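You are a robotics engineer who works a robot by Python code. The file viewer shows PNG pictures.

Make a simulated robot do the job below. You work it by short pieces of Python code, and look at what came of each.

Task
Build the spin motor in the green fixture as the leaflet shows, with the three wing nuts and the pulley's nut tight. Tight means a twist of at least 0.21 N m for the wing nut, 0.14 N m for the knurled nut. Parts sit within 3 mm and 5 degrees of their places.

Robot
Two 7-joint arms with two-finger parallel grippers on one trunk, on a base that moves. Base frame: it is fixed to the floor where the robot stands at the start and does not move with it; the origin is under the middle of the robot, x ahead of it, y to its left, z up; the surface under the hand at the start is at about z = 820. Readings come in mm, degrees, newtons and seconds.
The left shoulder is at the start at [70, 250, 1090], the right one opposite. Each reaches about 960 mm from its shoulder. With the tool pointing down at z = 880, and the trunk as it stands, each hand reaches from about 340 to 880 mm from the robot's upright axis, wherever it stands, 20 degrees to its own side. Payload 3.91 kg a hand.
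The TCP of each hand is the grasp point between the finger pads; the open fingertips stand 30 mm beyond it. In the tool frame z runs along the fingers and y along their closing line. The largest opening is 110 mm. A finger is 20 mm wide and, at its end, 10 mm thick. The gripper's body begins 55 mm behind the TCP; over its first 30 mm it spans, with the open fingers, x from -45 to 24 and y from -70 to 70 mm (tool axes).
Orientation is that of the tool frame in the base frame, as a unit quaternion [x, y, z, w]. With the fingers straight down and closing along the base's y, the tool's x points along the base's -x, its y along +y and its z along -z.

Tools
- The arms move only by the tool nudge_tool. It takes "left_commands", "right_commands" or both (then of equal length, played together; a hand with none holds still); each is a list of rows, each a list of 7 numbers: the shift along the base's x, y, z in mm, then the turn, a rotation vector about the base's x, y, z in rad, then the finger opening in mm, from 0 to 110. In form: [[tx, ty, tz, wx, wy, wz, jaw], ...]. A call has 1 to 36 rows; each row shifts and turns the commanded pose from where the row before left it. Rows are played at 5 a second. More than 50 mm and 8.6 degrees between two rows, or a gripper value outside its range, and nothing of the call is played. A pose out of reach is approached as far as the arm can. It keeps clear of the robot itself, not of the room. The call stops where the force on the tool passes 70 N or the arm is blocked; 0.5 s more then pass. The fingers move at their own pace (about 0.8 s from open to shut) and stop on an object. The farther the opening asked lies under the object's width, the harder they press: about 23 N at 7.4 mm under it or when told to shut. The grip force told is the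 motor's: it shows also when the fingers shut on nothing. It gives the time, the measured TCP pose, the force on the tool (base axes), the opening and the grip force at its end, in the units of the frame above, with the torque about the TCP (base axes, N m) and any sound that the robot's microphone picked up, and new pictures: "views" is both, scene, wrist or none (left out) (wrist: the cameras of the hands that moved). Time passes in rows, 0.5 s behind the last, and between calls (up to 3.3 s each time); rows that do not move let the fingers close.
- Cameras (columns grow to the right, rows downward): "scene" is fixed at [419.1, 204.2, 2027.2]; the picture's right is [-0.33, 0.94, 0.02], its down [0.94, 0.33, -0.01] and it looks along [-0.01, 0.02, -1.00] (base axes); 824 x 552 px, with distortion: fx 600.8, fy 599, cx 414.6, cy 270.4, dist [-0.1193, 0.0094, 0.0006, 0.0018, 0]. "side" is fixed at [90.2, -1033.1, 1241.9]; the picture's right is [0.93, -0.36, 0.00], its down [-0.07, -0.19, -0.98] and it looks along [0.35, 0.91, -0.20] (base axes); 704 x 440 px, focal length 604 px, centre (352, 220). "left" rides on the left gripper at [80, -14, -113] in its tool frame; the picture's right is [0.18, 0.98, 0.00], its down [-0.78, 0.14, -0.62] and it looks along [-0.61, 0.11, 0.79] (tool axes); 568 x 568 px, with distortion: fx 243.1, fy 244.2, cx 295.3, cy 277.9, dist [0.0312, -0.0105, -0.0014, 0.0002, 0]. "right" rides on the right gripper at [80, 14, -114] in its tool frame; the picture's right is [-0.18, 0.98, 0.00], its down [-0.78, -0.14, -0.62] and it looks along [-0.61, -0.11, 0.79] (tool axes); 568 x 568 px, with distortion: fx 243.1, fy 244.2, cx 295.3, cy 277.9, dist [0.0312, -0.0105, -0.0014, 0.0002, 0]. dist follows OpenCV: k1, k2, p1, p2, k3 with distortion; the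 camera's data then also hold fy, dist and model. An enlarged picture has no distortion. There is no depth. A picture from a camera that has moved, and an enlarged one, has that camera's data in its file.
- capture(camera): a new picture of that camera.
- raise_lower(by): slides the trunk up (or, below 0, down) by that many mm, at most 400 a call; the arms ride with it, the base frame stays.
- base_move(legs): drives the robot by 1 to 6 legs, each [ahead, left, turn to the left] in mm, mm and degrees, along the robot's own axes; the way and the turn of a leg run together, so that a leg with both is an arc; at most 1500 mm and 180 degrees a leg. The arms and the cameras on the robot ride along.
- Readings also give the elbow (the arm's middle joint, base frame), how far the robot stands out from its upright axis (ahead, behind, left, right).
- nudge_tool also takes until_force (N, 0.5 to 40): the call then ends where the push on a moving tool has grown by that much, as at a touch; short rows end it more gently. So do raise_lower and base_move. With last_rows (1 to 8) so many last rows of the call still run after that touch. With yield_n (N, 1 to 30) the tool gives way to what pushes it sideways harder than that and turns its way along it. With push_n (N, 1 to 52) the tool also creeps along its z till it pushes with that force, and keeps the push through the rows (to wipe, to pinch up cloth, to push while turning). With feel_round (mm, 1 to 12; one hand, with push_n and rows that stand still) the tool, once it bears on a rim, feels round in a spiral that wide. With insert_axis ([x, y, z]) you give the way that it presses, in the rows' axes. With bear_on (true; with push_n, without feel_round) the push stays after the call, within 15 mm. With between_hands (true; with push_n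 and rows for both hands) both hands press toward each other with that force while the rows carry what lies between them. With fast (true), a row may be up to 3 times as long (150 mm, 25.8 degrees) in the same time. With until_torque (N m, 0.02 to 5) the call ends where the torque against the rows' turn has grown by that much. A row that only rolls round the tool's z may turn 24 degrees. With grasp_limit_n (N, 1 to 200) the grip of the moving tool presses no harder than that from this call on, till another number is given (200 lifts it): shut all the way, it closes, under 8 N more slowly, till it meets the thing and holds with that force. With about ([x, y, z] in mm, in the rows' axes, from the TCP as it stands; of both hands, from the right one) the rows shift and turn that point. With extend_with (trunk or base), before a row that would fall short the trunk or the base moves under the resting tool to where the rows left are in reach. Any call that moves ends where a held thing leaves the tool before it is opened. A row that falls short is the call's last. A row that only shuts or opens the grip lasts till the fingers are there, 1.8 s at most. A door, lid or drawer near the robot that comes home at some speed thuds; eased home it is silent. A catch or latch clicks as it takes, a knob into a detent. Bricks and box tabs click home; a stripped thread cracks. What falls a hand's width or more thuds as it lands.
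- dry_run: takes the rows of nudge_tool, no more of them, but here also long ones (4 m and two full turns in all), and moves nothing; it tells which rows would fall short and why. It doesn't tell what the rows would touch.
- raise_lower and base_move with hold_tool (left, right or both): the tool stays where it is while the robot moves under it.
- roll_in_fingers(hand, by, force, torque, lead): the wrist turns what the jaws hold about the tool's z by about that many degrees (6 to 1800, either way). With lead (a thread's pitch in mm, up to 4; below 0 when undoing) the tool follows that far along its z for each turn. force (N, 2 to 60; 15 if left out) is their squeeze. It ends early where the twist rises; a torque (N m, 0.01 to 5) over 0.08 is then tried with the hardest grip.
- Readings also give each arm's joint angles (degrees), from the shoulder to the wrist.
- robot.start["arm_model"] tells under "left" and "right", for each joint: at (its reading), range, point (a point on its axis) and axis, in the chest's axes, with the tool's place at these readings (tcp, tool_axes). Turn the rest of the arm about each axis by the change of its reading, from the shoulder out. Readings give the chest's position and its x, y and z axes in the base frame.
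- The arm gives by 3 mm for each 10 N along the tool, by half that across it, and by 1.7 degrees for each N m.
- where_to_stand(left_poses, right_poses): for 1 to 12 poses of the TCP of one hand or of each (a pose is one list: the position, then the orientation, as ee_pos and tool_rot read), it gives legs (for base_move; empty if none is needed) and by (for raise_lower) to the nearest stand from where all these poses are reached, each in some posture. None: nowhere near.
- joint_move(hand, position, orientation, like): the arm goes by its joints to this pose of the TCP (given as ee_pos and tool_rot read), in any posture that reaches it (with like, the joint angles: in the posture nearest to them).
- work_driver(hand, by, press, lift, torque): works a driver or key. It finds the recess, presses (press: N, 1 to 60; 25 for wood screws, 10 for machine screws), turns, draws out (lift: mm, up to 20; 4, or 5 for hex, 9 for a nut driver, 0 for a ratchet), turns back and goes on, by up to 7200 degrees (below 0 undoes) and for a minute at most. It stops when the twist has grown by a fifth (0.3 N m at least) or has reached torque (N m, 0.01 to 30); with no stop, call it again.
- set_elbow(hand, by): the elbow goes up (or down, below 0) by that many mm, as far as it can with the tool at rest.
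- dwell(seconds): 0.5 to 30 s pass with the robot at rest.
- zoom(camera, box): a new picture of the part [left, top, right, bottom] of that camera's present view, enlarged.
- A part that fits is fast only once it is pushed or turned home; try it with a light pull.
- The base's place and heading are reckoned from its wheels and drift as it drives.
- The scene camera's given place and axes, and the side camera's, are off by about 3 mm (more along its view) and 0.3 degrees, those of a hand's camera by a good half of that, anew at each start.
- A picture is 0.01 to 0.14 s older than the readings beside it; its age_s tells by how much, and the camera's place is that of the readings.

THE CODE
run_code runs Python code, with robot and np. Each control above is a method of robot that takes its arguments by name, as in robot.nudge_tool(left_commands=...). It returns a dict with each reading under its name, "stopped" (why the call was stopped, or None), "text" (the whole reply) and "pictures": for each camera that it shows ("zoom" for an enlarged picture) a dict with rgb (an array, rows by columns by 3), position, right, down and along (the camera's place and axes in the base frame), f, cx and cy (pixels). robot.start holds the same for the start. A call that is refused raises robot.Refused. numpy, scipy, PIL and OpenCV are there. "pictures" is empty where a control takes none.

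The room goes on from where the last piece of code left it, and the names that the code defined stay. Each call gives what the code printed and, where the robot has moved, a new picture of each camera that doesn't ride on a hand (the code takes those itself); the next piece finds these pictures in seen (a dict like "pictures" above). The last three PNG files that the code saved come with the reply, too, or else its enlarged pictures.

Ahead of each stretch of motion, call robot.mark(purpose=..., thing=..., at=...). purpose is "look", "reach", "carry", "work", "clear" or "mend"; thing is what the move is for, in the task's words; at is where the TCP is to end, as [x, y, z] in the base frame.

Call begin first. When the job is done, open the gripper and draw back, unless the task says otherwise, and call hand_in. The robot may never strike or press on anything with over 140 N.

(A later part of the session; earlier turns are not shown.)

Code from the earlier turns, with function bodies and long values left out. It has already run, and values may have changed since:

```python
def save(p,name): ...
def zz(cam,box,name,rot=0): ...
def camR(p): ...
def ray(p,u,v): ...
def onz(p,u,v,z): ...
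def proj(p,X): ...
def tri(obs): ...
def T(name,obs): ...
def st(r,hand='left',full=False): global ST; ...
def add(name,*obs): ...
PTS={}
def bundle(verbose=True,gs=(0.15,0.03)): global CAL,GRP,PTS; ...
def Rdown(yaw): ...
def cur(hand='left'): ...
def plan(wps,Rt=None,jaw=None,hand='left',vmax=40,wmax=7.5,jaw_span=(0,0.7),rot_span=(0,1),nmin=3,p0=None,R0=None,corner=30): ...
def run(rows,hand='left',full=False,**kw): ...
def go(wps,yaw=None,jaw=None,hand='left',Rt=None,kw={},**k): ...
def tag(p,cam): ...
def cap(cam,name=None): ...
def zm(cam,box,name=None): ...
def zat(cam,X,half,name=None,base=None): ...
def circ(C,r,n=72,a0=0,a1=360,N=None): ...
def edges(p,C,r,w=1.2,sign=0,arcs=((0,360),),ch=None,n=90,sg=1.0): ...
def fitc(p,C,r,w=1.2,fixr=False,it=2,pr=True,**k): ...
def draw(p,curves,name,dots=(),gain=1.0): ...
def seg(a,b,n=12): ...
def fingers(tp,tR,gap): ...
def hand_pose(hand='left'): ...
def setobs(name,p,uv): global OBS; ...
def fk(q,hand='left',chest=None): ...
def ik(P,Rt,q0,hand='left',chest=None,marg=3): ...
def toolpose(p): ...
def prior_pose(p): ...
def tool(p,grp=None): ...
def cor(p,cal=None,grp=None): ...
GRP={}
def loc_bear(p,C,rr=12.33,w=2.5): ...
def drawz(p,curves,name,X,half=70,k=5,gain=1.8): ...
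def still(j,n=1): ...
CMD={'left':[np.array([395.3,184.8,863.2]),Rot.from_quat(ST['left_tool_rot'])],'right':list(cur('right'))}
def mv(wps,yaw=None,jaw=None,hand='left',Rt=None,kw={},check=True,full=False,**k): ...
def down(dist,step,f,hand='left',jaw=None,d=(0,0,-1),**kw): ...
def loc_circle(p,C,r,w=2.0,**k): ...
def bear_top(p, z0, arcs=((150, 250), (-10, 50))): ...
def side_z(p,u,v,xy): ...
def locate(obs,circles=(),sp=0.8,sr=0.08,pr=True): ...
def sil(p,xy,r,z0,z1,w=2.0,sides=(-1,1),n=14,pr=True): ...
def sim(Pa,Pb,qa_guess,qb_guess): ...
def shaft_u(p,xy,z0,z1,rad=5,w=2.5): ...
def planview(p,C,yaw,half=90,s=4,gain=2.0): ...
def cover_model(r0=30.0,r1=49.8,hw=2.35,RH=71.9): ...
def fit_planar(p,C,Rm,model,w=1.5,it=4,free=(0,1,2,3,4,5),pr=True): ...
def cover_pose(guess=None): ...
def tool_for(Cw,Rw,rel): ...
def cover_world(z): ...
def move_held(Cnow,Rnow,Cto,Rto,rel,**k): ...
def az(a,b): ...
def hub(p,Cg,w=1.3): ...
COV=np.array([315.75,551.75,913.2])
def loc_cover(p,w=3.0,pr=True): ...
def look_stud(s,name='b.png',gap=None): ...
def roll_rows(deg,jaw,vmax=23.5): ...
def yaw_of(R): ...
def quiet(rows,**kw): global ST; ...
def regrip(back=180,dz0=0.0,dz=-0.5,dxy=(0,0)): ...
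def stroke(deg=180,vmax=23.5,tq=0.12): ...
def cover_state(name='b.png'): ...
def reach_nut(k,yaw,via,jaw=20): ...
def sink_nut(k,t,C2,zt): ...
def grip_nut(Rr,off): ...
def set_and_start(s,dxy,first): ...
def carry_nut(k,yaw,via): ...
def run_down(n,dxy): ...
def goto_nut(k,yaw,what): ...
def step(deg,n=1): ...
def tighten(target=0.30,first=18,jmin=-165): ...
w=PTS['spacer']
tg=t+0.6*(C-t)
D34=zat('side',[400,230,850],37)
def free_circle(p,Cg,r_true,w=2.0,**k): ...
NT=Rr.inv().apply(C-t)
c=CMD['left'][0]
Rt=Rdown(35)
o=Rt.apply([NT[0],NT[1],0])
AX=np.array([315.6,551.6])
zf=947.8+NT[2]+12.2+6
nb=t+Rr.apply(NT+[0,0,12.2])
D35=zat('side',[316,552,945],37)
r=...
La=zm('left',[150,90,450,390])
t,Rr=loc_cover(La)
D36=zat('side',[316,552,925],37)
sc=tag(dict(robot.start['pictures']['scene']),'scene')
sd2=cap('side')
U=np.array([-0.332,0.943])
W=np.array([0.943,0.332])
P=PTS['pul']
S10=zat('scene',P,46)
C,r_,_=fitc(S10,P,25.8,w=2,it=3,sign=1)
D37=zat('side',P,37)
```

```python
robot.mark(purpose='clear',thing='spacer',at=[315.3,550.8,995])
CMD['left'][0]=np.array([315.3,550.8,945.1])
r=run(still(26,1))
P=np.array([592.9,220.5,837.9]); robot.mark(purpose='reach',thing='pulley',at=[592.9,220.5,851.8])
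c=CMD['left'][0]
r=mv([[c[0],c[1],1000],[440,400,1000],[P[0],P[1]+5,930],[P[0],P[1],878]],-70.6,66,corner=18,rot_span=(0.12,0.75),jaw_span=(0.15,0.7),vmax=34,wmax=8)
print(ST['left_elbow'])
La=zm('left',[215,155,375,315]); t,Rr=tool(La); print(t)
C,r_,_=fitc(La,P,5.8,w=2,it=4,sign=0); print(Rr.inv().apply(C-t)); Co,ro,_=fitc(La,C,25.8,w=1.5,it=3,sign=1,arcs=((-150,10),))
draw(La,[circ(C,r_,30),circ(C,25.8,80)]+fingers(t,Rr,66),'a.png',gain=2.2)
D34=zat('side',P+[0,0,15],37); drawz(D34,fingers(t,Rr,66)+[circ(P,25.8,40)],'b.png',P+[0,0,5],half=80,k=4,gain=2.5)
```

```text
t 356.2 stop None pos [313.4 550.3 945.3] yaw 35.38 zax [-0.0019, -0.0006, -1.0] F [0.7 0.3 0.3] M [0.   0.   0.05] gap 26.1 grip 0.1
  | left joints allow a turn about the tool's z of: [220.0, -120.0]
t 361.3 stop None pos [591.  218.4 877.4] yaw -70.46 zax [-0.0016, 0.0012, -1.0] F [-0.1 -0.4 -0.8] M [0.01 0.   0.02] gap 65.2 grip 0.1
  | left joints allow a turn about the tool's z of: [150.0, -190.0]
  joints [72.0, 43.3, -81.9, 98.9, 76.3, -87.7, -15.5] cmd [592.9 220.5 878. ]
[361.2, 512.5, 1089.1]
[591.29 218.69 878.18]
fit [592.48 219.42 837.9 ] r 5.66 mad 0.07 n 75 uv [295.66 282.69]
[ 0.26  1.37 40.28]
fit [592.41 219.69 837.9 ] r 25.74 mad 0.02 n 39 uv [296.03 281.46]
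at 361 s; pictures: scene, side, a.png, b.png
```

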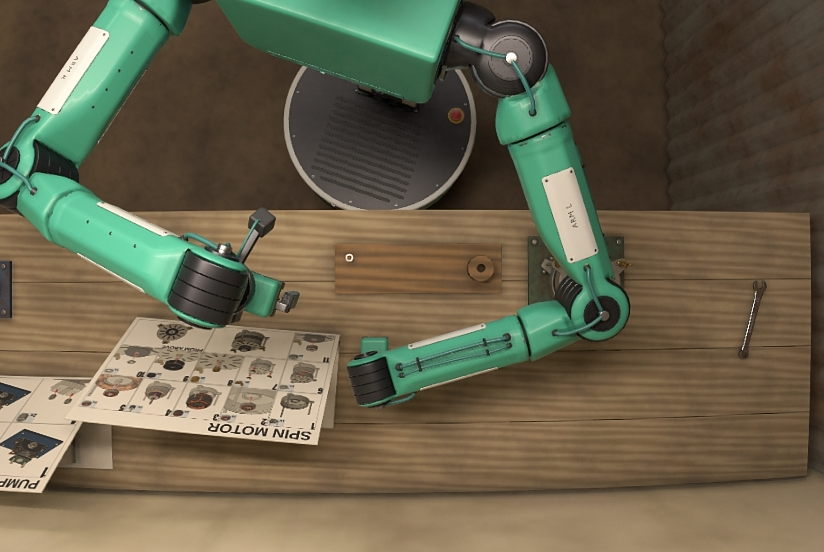

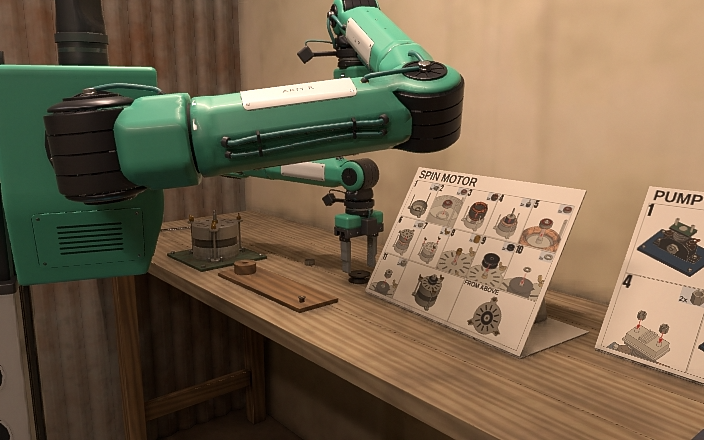

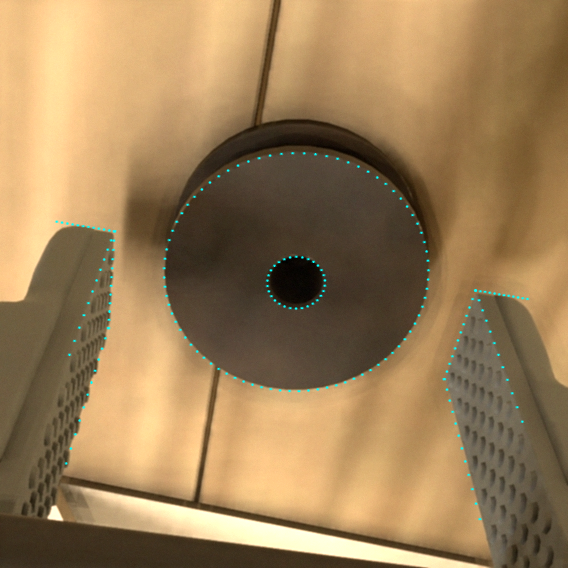

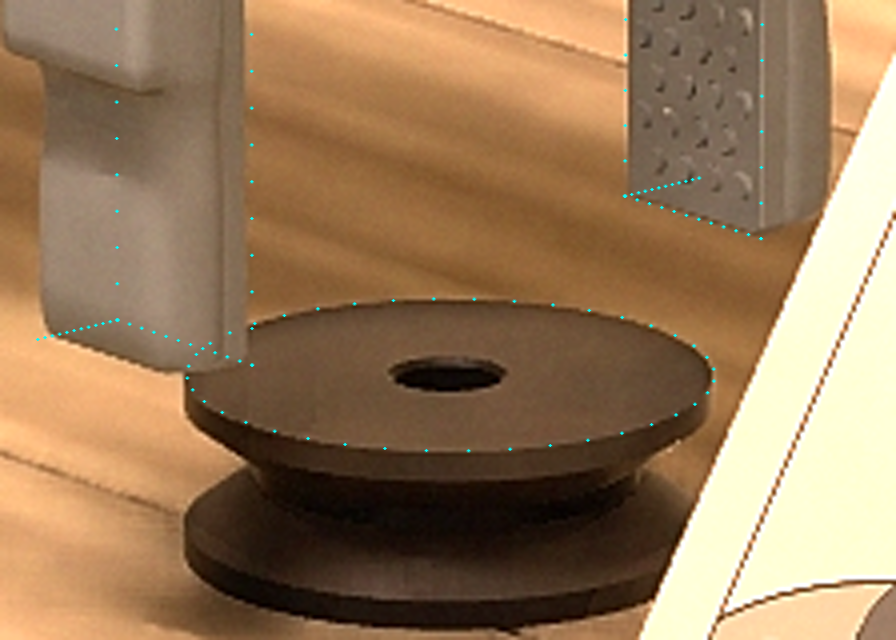

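```python
CMD['left'][0]=t+[0,0,0.35]; tg=t+0.6*(Co-t)
r=mv([[tg[0],tg[1],870],[tg[0],tg[1],856]],jaw=60,vmax=9)
r=down(4.6,1.6,4)
r=run(still(40,1))
La=zm('left',[215,175,375,335]); t,Rr=tool(La); print(t)
y=yaw_of(Rr)
C,C2=free_circle(La,[t[0],t[1],837.9],25.75,w=2.0,sign=1,arcs=((y-55,y+55),(y+60,y+75)))
Cb,rb,_=fitc(La,C,5.66,w=1.2,it=3,sign=0); NT=Rr.inv().apply(Cb-t); print(NT)
draw(La,[circ(Cb,rb,30),circ(Cb,25.8,80)],'c.png',gain=2.2)
CMD['left'][0]=np.array([592.7,220.3,851.5])
robot.mark(purpose='carry',thing='pulley onto the shaft',at=[315.8,551.6,952])
c=CMD['left'][0]; Rt=Rdown(30); o=Rt.apply([NT[0],NT[1],0]); AX=np.array([315.85,551.6]); zf=947.8+NT[2]+17.7+6
r=mv([[c[0],c[1],900],[420,430,zf+14],[AX[0]-o[0],AX[1]-o[1],zf+14],[AX[0]-o[0],AX[1]-o[1],zf]],30,corner=25,vmax=32,rot_span=(0.25,0.9))
La=zm('left',[150,40,450,340]); t,Rr=loc_cover(La)
Lz=zm('left',[215,175,375,335]); Cb,rb,_=fitc(Lz,t+Rr.apply(NT),5.66,w=1.2,it=3,sign=0); print(Rr.inv().apply(Cb-t))
nb=t+Rr.apply(NT+[0,0,17.7]); print('pulley bottom',nb)
draw(La,[circ([*AX,920.9],7.6,20),circ(COV,58.6,100)],'a.png',gain=1.5)
D35=zat('side',[316,552,945],37); drawz(D35,fingers(t,Rr,51.5)+[circ([*AX,947.8],2.9,12),circ(nb,25.8,50),circ(t+Rr.apply(NT),25.8,50)],'b.png',[*AX,955],half=70,k=5,gain=2.5)
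sil(D35,AX,4.8,924,934,w=2)
```

```text
t 362.5 stop None pos [590.3 219.7 854.8] yaw -70.46 zax [-0.0028, -0.0005, -1.0] F [-0.3 -0.6 -0.2] M [ 0.01 -0.02 -0.04] gap 60.2 grip 0.0
  | left joints allow a turn about the tool's z of: [150.0, -190.0]
  joints [70.2, 42.9, -82.5, 97.7, 74.8, -85.8, -16.1] cmd [591.96 219.29 856.  ]
t 363.4 stop None pos [592.9 219.1 850.9] yaw -70.46 zax [-0.0028, -0.0005, -1.0] F [-0.4  0.2 -0.5] M [0.   0.01 0.02] gap 60.2 grip 0.0
  | left joints allow a turn about the tool's z of: [150.0, -190.0]
t 364.0 stop None pos [592.9 219.1 850.9] yaw -70.46 zax [-0.0028, -0.0005, -1.0] F [ 0.  -0.4 -0.5] M [ 0.01 -0.02 -0.02] gap 49.3 grip 21.8
  | left joints allow a turn about the tool's z of: [150.0, -190.0]
[592.47 219.53 851.3 ]
at given z [-0.1  -0.03 13.4 ] r 25.76 by size [-0.06 -0.03 13.33]
fit [592.34 219.72 837.9 ] r 5.15 mad 0.02 n 90 uv [288.89 286.52]
[ 0.21 -0.02 13.4 ]
t 369.1 stop None pos [315.8 552.8 983.3] yaw 30.02 zax [-0.0053, -0.0035, -1.0] F [ 1.4 -0.2 -1.3] M [-0.01 -0.02  0.02] gap 49.3 grip 21.7
  | left joints allow a turn about the tool's z of: [210.0, -120.0]
  joints [72.4, 110.4, -77.5, 125.5, 92.7, -83.3, 45.6] cmd [316.03 551.72 984.9 ]
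by cover: shift [0.47 0.17 0.45 0.   0.   0.18] mad 0.089 122 tool [317.09 552.47 984.52]
fit [317.46 552.52 971.11] r 5.68 mad 0.05 n 83 uv [287.41 289.5 ]
[-0.43 -0.16 13.4 ]
pulley bottom [316.74 552.28 953.41]
sil z 924 934 {-1: np.float64(0.1), 1: np.float64(-0.05)} mid 0.03 rt [ 0.99 -0.14]
at 369 s; pictures: scene, side, c.png, a.png, b.png
```

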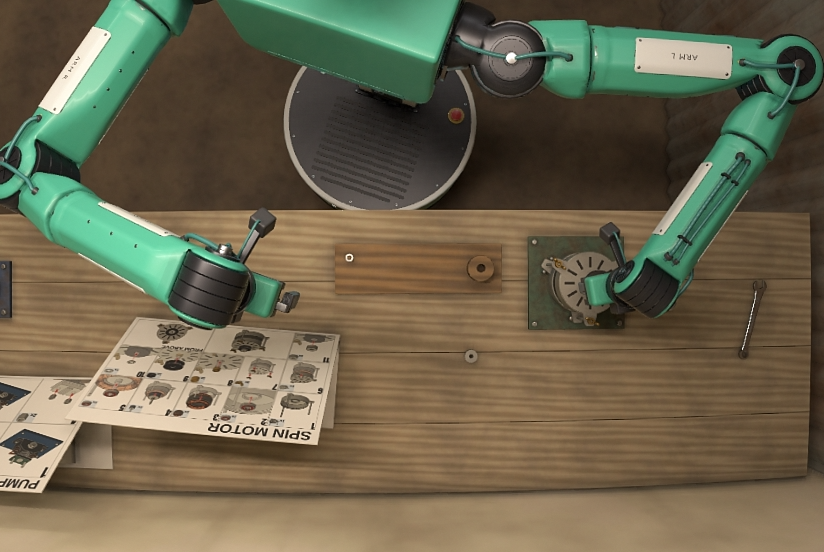

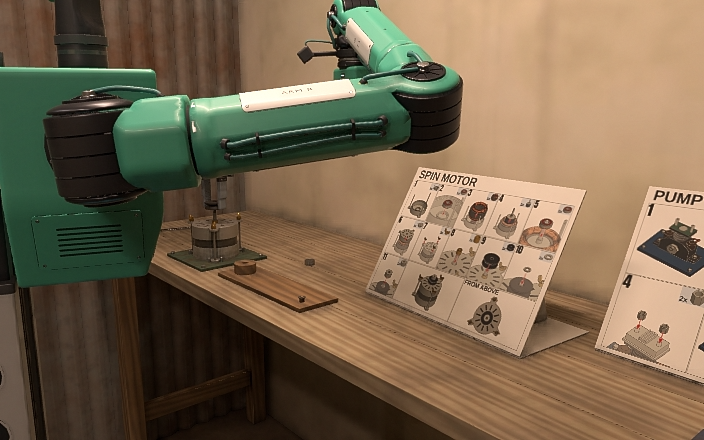

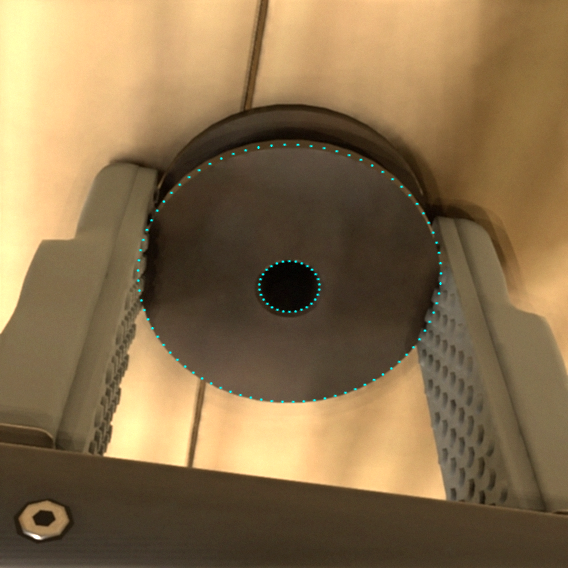

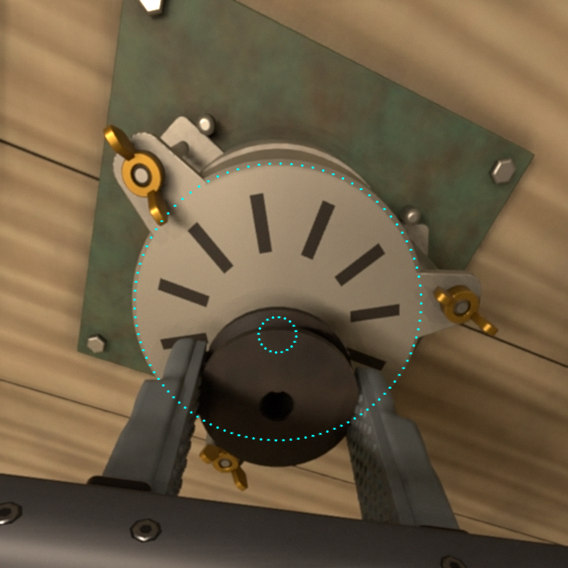

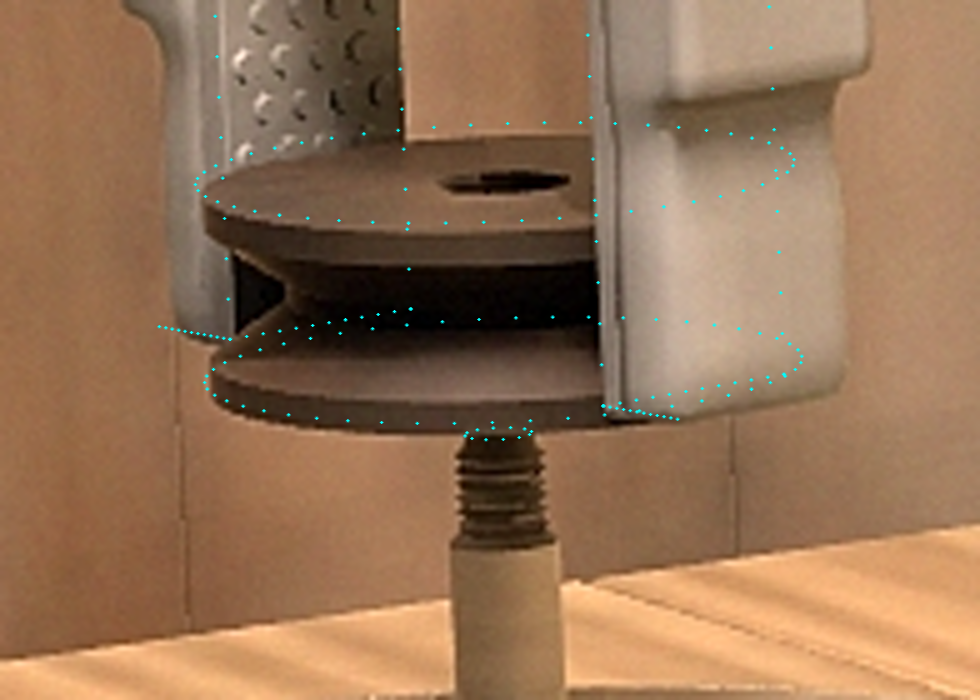

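```python
CMD['left'][0]=np.array([317.3,552.5,983.7])
r=mv([CMD['left'][0]+[-1.1,-0.52,-2.5]],vmax=3,nmin=2)
r=down(25,3.6,6)
if r['stopped'] is None: r=down(11,1.3,10)
La=zm('left',[150,90,450,390]); t,Rr=loc_cover(La); save(np.clip(La['rgb']*1.8,0,255),'a.png')
D36=zat('side',[316,552,925],37); drawz(D36,[circ([*AX,920.9],25.8,40),circ([*AX,938.6],25.8,40)],'b.png',[*AX,930],half=70,k=5,gain=2.5)
```

```text
t 369.9 stop None pos [314.7 552.1 980.7] yaw 29.91 zax [-0.0039, -0.001, -1.0] F [-0.6  0.  -0.3] M [-0.02 -0.01  0.  ] gap 49.3 grip 21.2
  | left joints allow a turn about the tool's z of: [210.0, -120.0]
  joints [72.2, 110.6, -77.8, 125.8, 92.5, -82.9, 45.6] cmd [316.2  551.98 981.2 ]
t 371.6 stop None pos [315.  551.2 957. ] yaw 29.91 zax [-0.0039, -0.001, -1.0] F [ 0.7  0.6 -0.9] M [-0.03 -0.02  0.02] gap 49.3 grip 21.4
  | left joints allow a turn about the tool's z of: [210.0, -120.0]
t 373.7 stop stopped in row 8 (left hand): the force on the tool changed by as much as was asked; the commanded pose now lies on the row's line, as far along as the tool got pos [314.3 551.  951.9] yaw 30.02 zax [-0.0033, -0.003, -1.0] F [-0.2 -0.4  0. ] M [-0.01  0.03  0.04] gap 49.3 grip 21.5
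  | left joints allow a turn about the tool's z of: [210.0, -120.0]
  | stopped in row 8 (left hand): the force on the tool changed by as much as was asked; the commanded pose now lies on the row's line, as far along as the tool got
by cover: shift [0.84 0.66 0.52 0.   0.   0.14] mad 0.061 116 tool [315.79 552.   953.54]
at 374 s; pictures: scene, side, a.png, b.png
```

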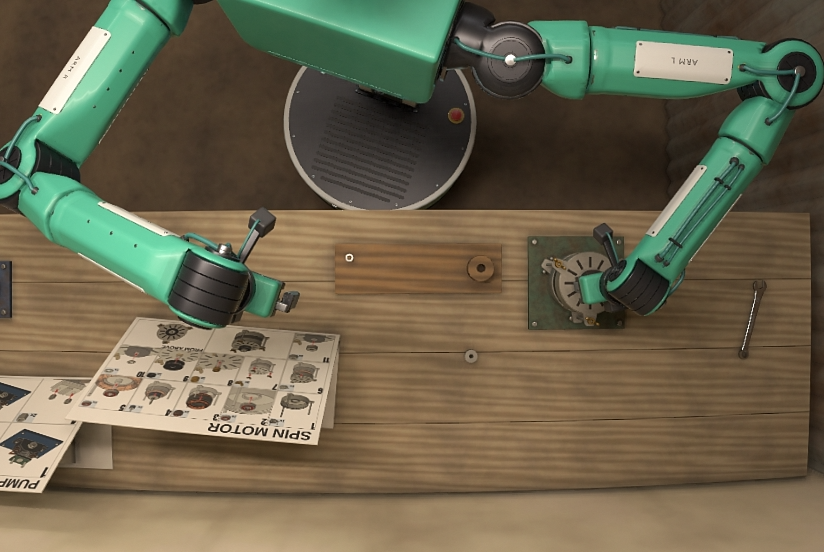

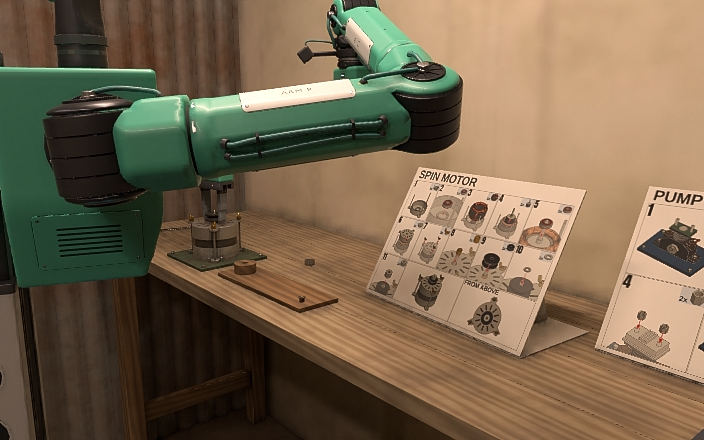

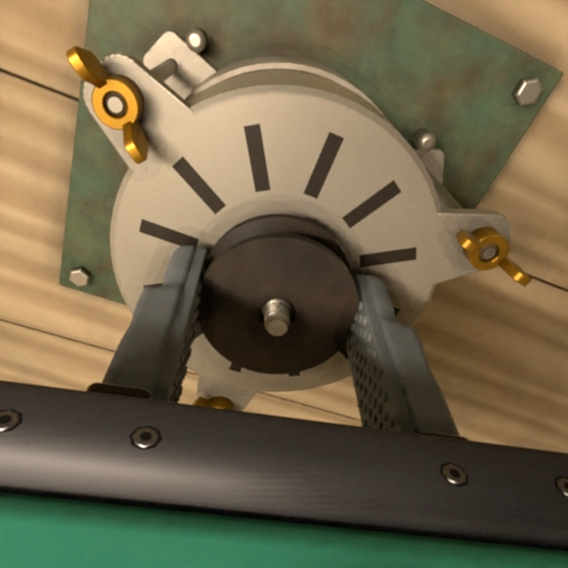

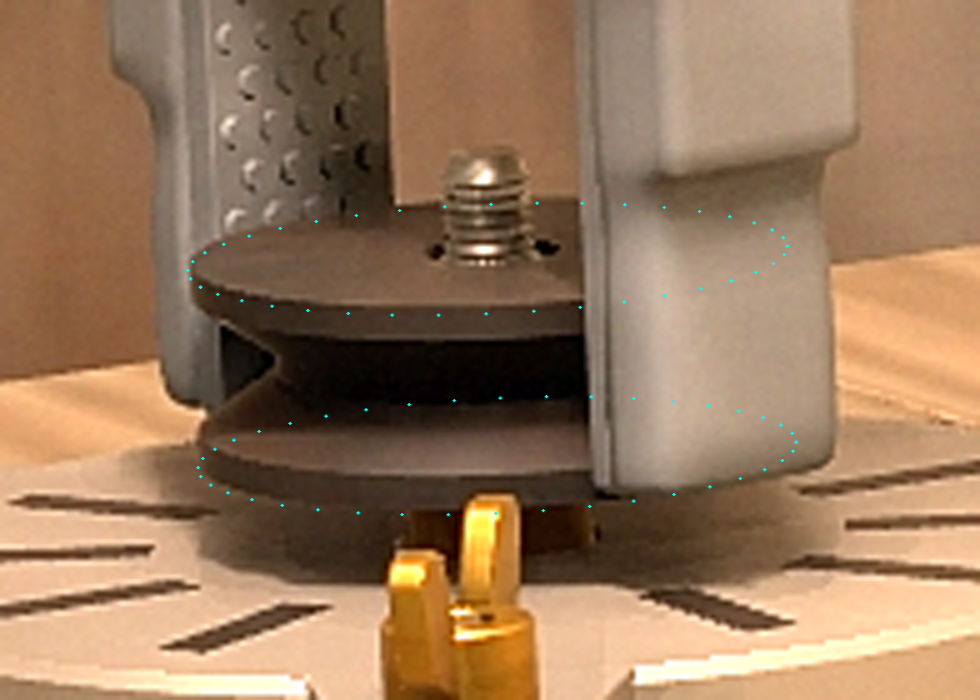

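```python
robot.mark(purpose='clear',thing='pulley',at=[315.8,551.8,995])
CMD['left'][0]=np.array([315.9,551.9,952.6])
r=run(still(62,1))
w=PTS['washer']; print(w); robot.mark(purpose='reach',thing='washer',at=[float(w[0]),float(w[1]),866.7])
c=CMD['left'][0]
r=mv([[c[0],c[1],1000],[360,400,990],[w[0]-2,w[1]+25,900],[w[0],w[1],884]],15,26,corner=18,rot_span=(0.12,0.8),jaw_span=(0.2,0.8),vmax=36)
print(ST['left_elbow'])
La=zm('left',[245,190,345,290]); t,Rr=tool(La); print(t)
C,r_,_=fitc(La,w,7.85,w=2,it=4,sign=-1); print(Rr.inv().apply(C-t))
draw(La,[circ(C,r_,30)]+fingers(t,Rr,26),'a.png',gain=1.4)
D34=zat('side',w+[0,0,10],37); drawz(D34,fingers(t,Rr,26)+[circ(w,7.85,20)],'b.png',w+[0,0,5],half=60,k=5,gain=2.5)
```

```text
t 374.2 stop None pos [314.6 551.  951.7] yaw 29.91 zax [-0.0072, -0.004, -1.0] F [-0.6 -0.3  0.4] M [ 0.02 -0.02 -0.02] gap 61.5 grip 0.1
  | left joints allow a turn about the tool's z of: [210.0, -120.0]
[418.97 101.54 840.25]
t 378.3 stop None pos [416.5  99.6 883.3] yaw 15.29 zax [-0.0054, -0.0048, -1.0] F [-0.2 -0.1 -0.1] M [-0.03  0.01  0.01] gap 25.7 grip 0.1
  | left joints allow a turn about the tool's z of: [280.0, -80.0]
  joints [66.3, 35.9, -82.4, 125.2, 70.8, -95.3, 102.5] cmd [418.97 101.54 884.  ]
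[378.9, 468.7, 1047.3]
[417.21  99.5  884.14]
fit [418.48  99.63 840.25] r 7.94 mad 0.02 n 90 uv [287.88 252.96]
[-1.59 -0.12 43.88]
at 378 s; pictures: scene, side, a.png, b.png
```

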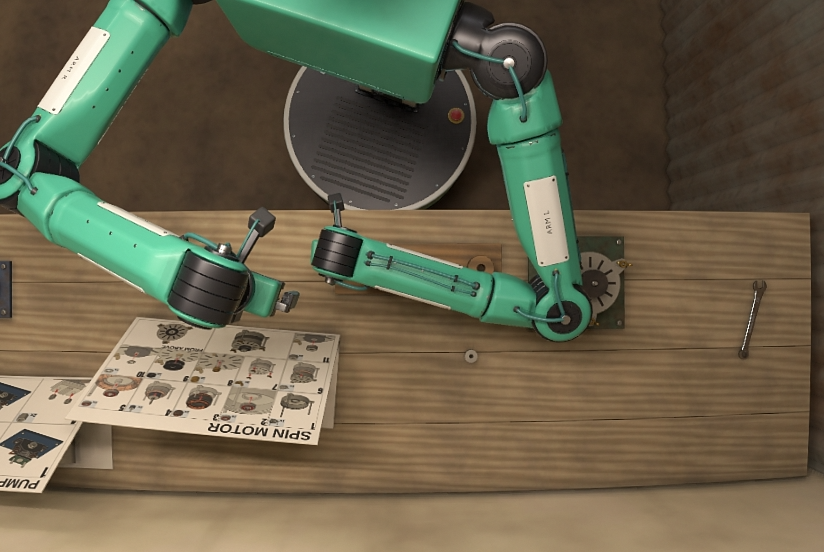

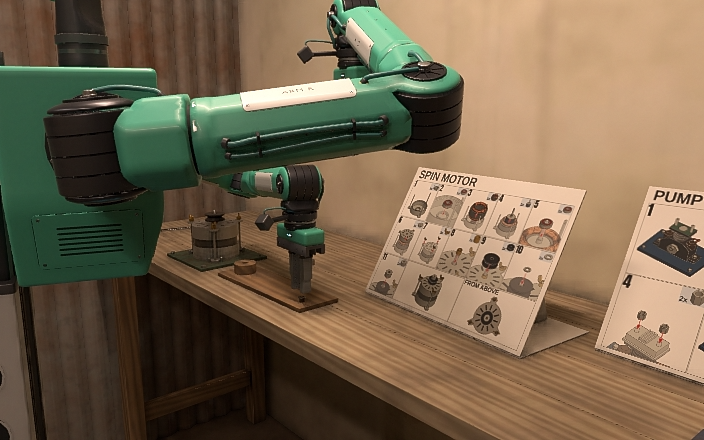

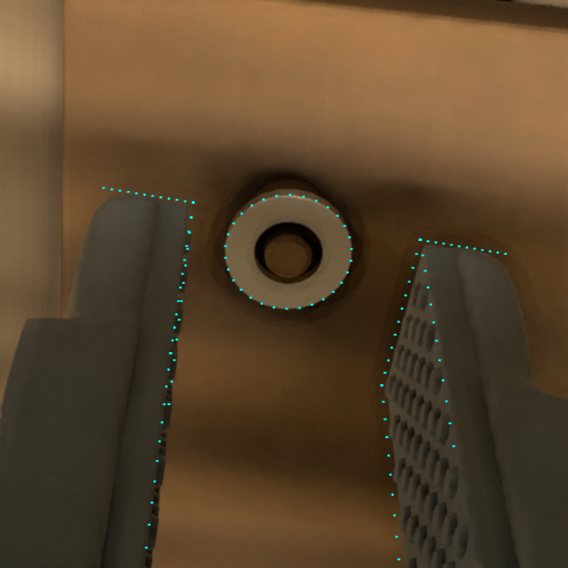

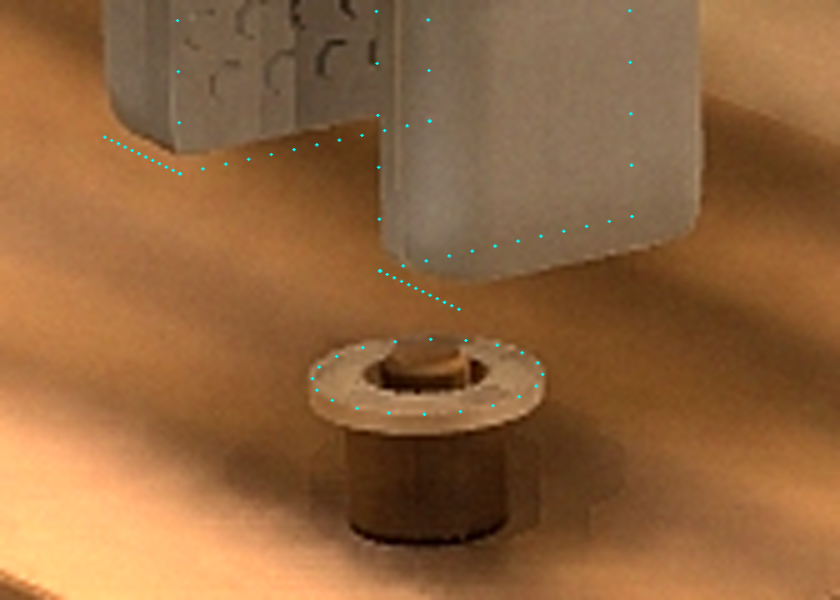

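```python
CMD['left'][0]=t.copy(); tg=t+0.75*(C-t)
r=mv([[tg[0],tg[1],876],[tg[0],tg[1],t[2]-18.2]],jaw=21,vmax=8)
D34=zat('side',w+[0,0,10],37); L0_=cap('left'); t,Rr=tool(L0_); drawz(D34,fingers(t,Rr,21)+[circ(w,7.85,20)],'b.png',w+[0,0,0],half=50,k=6,gain=2.5)
La=zm('left',[245,200,345,300]); C,C2=free_circle(La,[t[0],t[1],840.25],7.9,w=2.5,sign=-1); draw(La,[circ(C,7.9,30)],'a.png',gain=1.5)
```

```text
t 379.4 stop None pos [418.1 101.5 864.6] yaw 15.29 zax [-0.0054, -0.0048, -1.0] F [0.2 0.2 0.4] M [ 0.02 -0.02 -0.01] gap 21.5 grip 0.0
  | left joints allow a turn about the tool's z of: [280.0, -80.0]
  joints [64.6, 36.0, -83.6, 124.1, 68.4, -93.8, 101.5] cmd [418.17  99.6  865.94]
at given z [-0.7  -0.37 25.09] r 7.99 by size [ 0.24 -0.54 23.49]
at 379 s; pictures: scene, side, b.png, a.png
```

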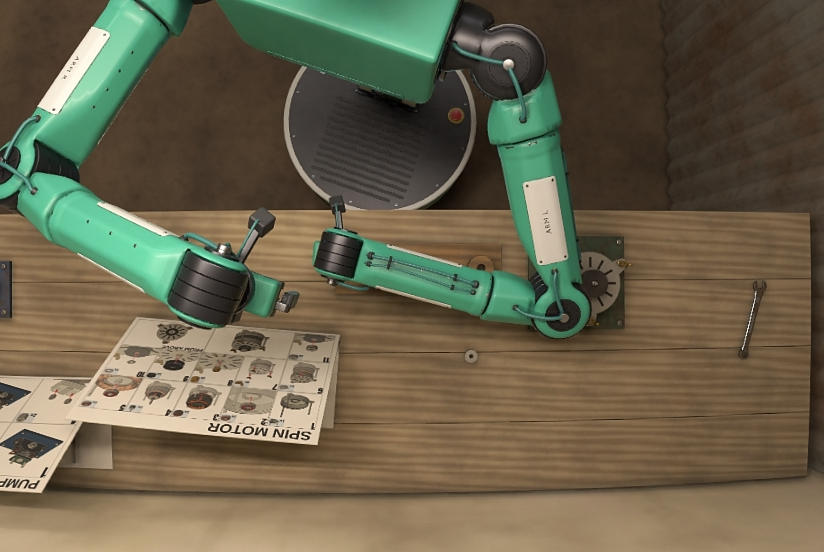

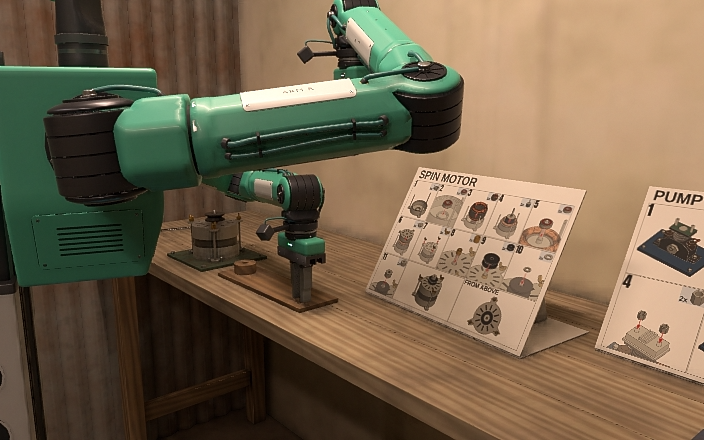

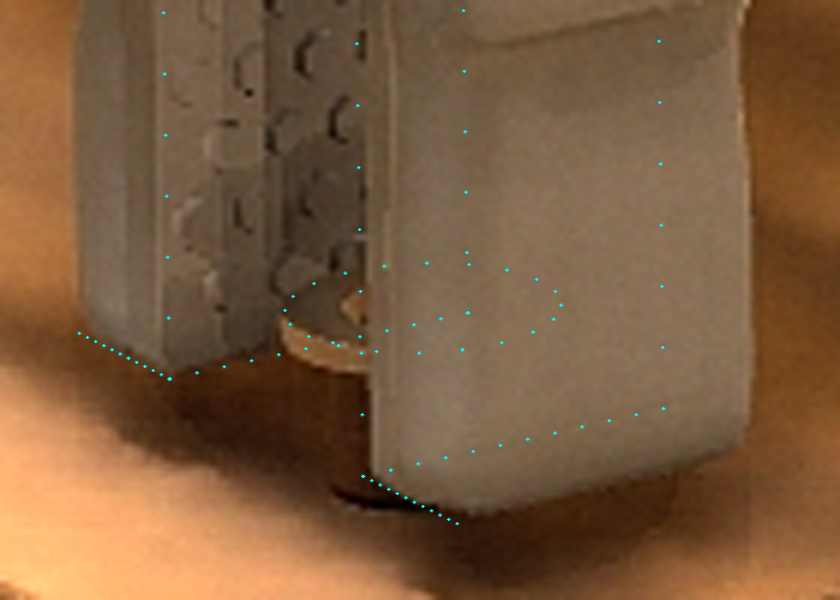

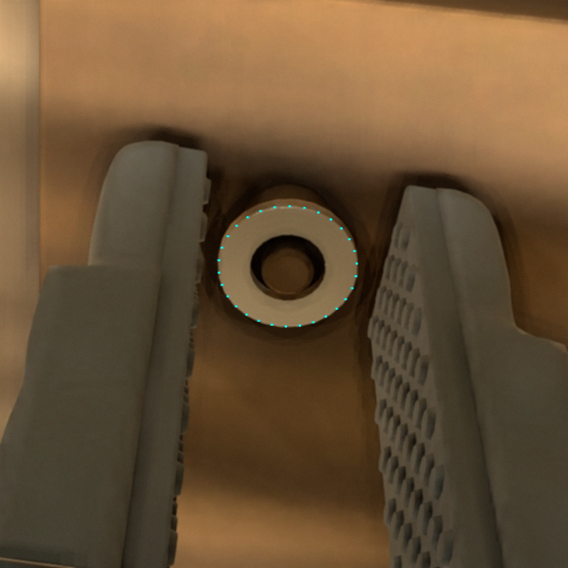

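```python
r=run(still(9,1))
La=zm('left',[245,200,345,300]); t,Rr=tool(La)
C,r_,_=fitc(La,t+Rr.apply([-0.8,0,25.4]),4.4,w=1.2,it=4,sign=1); NT=Rr.inv().apply(C-t); print(NT); draw(La,[circ(C,r_,30)],'c.png',gain=1.5)
CMD['left'][0]=np.array([418.3,101.5,865.6])
robot.mark(purpose='carry',thing='washer onto the shaft',at=[315.8,551.6,969.8])
c=CMD['left'][0]; Rt=Rdown(40); o=Rt.apply([NT[0],NT[1],0]); zf=947.8+30+4
r=mv([[c[0],c[1],892],[405,190,905],[350,400,zf+16],[AX[0]-o[0],AX[1]-o[1],zf+16],[AX[0]-o[0],AX[1]-o[1],zf]],40,corner=25,vmax=34,rot_span=(0.15,0.9))
La=zm('left',[150,40,450,340]); t,Rr=loc_cover(La)
Lz=zm('left',[245,200,345,300]); Cb,rb,_=fitc(Lz,t+Rr.apply(NT),4.4,w=1.0,it=3,sign=0); print(Rr.inv().apply(Cb-t))
nb=t+Rr.apply(NT); print('washer top',nb)
draw(Lz,[circ([*AX,947.8],2.9,16),circ([*AX,939.2],5.66,24),circ(nb,7.9,30)],'a.png',gain=2)
D35=zat('side',[316,552,945],37); drawz(D35,fingers(t,Rr,15)+[circ([*AX,947.8],2.9,12),circ(nb,7.9,20)],'b.png',[*AX,950],half=50,k=6,gain=2.5)
```

```text
t 380.8 stop None pos [418.3 101.4 864.7] yaw 15.29 zax [-0.0015, -0.0042, -1.0] F [-0.6 -0.2  1.9] M [0.01 0.03 0.01] gap 15.4 grip 15.2
  | left joints allow a turn about the tool's z of: [280.0, -80.0]
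fit [419.21 101.55 839.82] r 4.32 mad 0.02 n 85 uv [291.51 268.25]
[-0.88  0.16 25.4 ]
t 385.3 stop None pos [317.1 551.4 981.6] yaw 39.99 zax [-0.0068, -0.0046, -1.0] F [ 0.   0.5 -0.3] M [0.02 0.03 0.01] gap 15.4 grip 15.2
  | left joints allow a turn about the tool's z of: [220.0, -110.0]
  joints [70.1, 110.2, -76.4, 125.4, 92.8, -82.2, 55.8] cmd [315.28 550.91 981.8 ]
by cover: shift [-0.19  0.6   1.19  0.    0.    0.27] mad 0.084 141 tool [317.94 551.54 982.33]
fit [318.31 552.1  956.93] r 4.32 mad 0.02 n 90 uv [291.45 268.04]
[-0.85  0.15 25.4 ]
washer top [318.33 552.13 956.93]
at 385 s; pictures: scene, side, c.png, a.png, b.png
```

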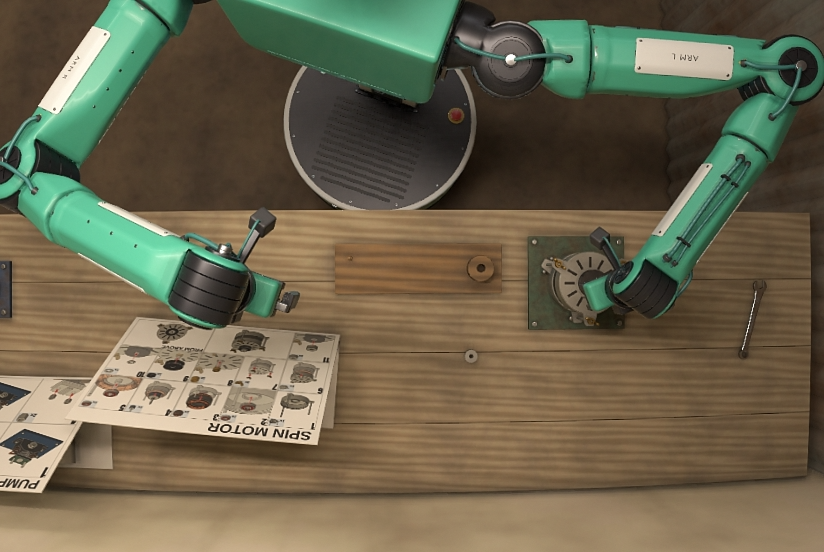

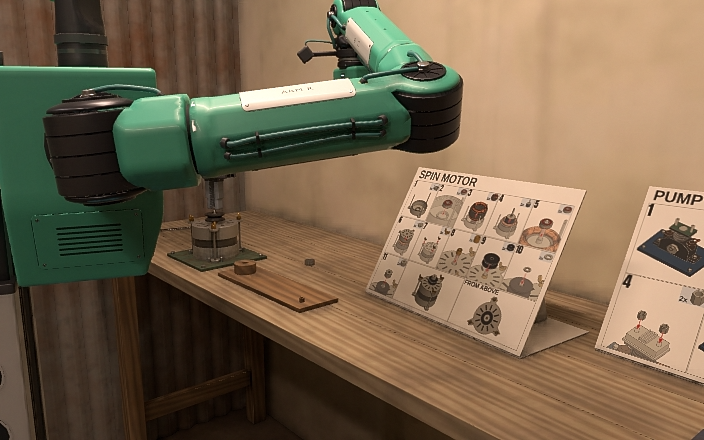

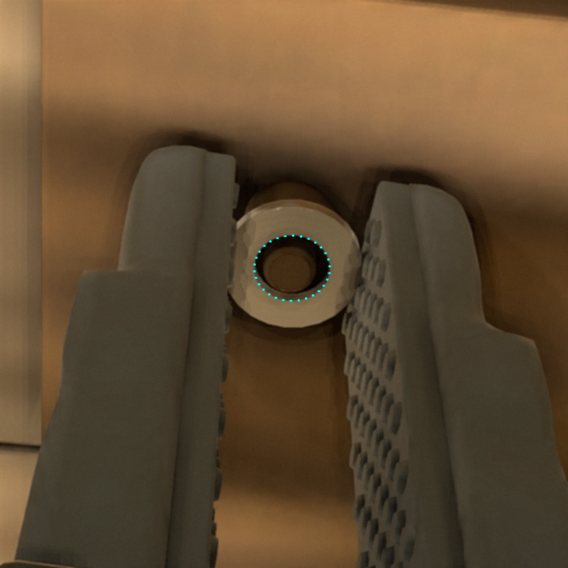

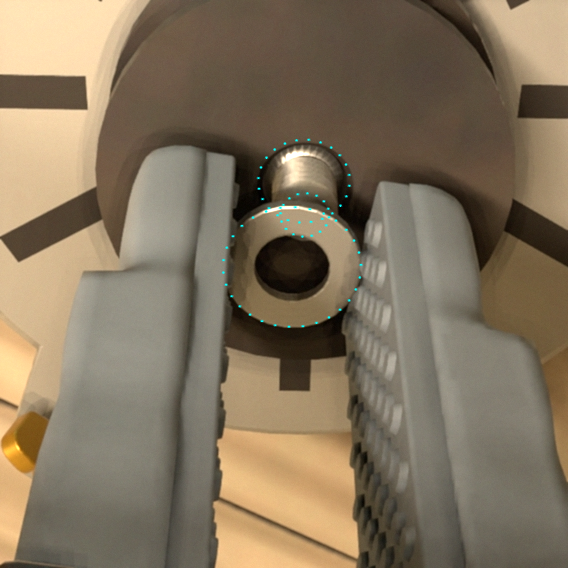

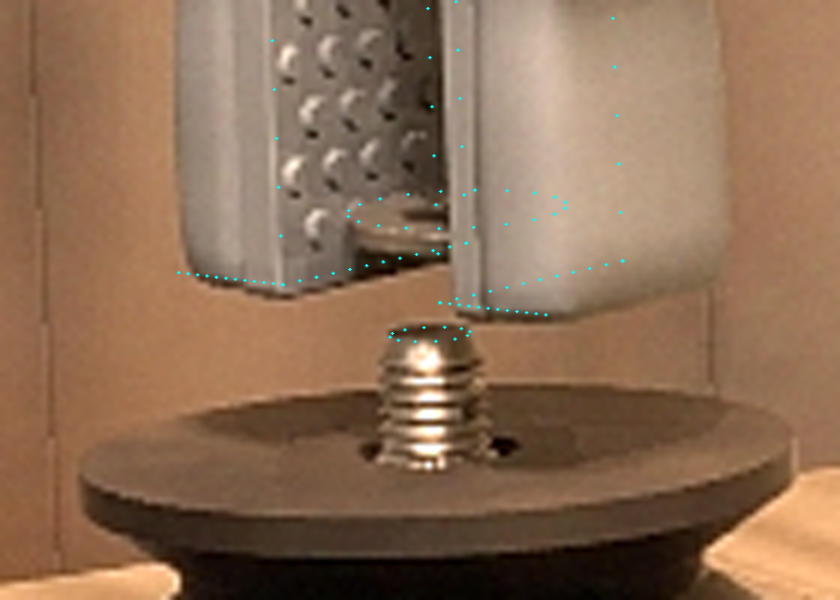

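```python
print({k:ST[k] for k in ST if k not in('pictures','text')})
ps=zat('side',[316,551.6,945],28,'a.png')
pw=zm('left',[150,40,450,340],'b.png')
```

```text
{'stopped': None, 'time_s': 385.3, 'left_ee_pos': [317.1, 551.4, 981.6], 'left_tool_rot': [-0.342, 0.94, -0.001, -0.004], 'left_ft_force': [0.0, 0.5, -0.3], 'left_moment': [0.02, 0.03, 0.01], 'left_finger_gap': 15.4, 'left_grip_force': 15.2, 'left_joint angles': [70.1, 110.2, -76.4, 125.4, 92.8, -82.2, 55.8], 'left_elbow': [-42.1, 629.8, 1221.7], 'right_ee_pos': [501.1, 12.4, 1188.8], 'right_tool_rot': [0.001, 1.0, 0.0, 0.0], 'right_ft_force': [-0.1, 0.1, -0.2], 'right_moment': [0.0, 0.01, 0.02], 'right_finger_gap': 110.0, 'right_grip_force': 0.0, 'right_joint angles': [95.9, 13.3, -66.5, 96.9, -80.6, 113.8, -93.2], 'right_elbow': [459.9, -322.2, 1227.1], "left joints allow a turn about the tool's z of": [220.0, -110.0], 'trunk travel left (down, up)': [-612.0, 328.0], 'robot x, y, heading': [-0.7, 2.5, 0.0], 'stands out': [547.0, 290.0, 701.0, 395.0], 'chest position': [2.2, 1.0, 1179.5], 'chest axes': [[1.0, 0.0001, -0.0013], [-0.0001, 1.0, -0.0009], [0.0013, 0.0009, 1.0]]}
at 385 s; pictures: a.png, b.png
```

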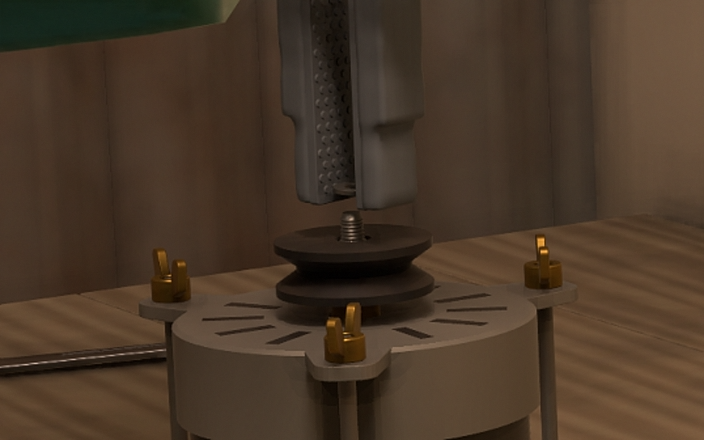

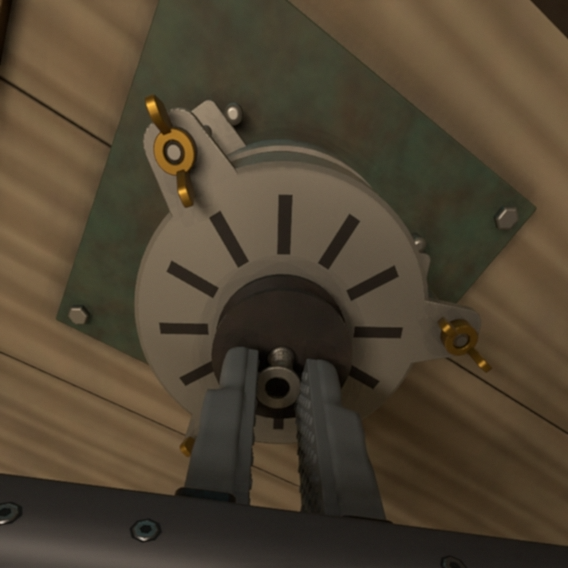

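```python
robot.mark(purpose='carry',thing='washer',at=[316.4,552,970])
c=CMD['left'][0]
r=mv([c+[-2.05,-0.4,-4.5]],vmax=6)
pw=zm('left',[150,40,450,340])
t,R=loc_cover(pw)
W=t+R.apply([-0.87,0.16,25.4]); print('washer',W,'AX',AX)
pz=zat('left',W,35); 
g=GRP.get(pw['grp']); print(pz['grp'],pw['grp'])
free_circle(pz,W,7.9,w=1.0); free_circle(pz,W,4.32,w=0.8)
drawz(pw,[circ(W,7.9,40),circ(W,4.32,30),circ([*AX,947.8],3.0,30)],'b.png',W,half=50,k=6)
ps=zat('side',[316,551.6,948],12)
drawz(ps,[circ(W,7.9,40),circ([*AX,947.8],3.0,20),circ([*AX,942],3.9,20)],'a.png',[316,551.6,948],half=150,k=2)
```

```text
t 386.2 stop None pos [314.2 550.1 976.4] yaw 39.99 zax [-0.0068, -0.0046, -1.0] F [-0.7 -0.8  0.5] M [0.   0.02 0.02] gap 15.4 grip 15.4
  | left joints allow a turn about the tool's z of: [220.0, -110.0]
  joints [69.8, 110.6, -77.0, 126.0, 92.4, -81.4, 56.0] cmd [313.23 550.51 977.3 ]
by cover: shift [0.01 0.09 0.97 0.   0.   0.21] mad 0.089 140 tool [314.7  549.88 978.03]
washer [315.06 550.45 952.63] AX [315.85 551.6 ]
L386.2 L386.2
at given z [-0.86  0.19 25.4 ] r 7.96 by size [-0.25  0.07 24.35]
at given z [-0.85  0.14 25.4 ] r 4.34 by size [-0.43  0.07 24.7 ]
at 386 s; pictures: scene, side, b.png, a.png
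```

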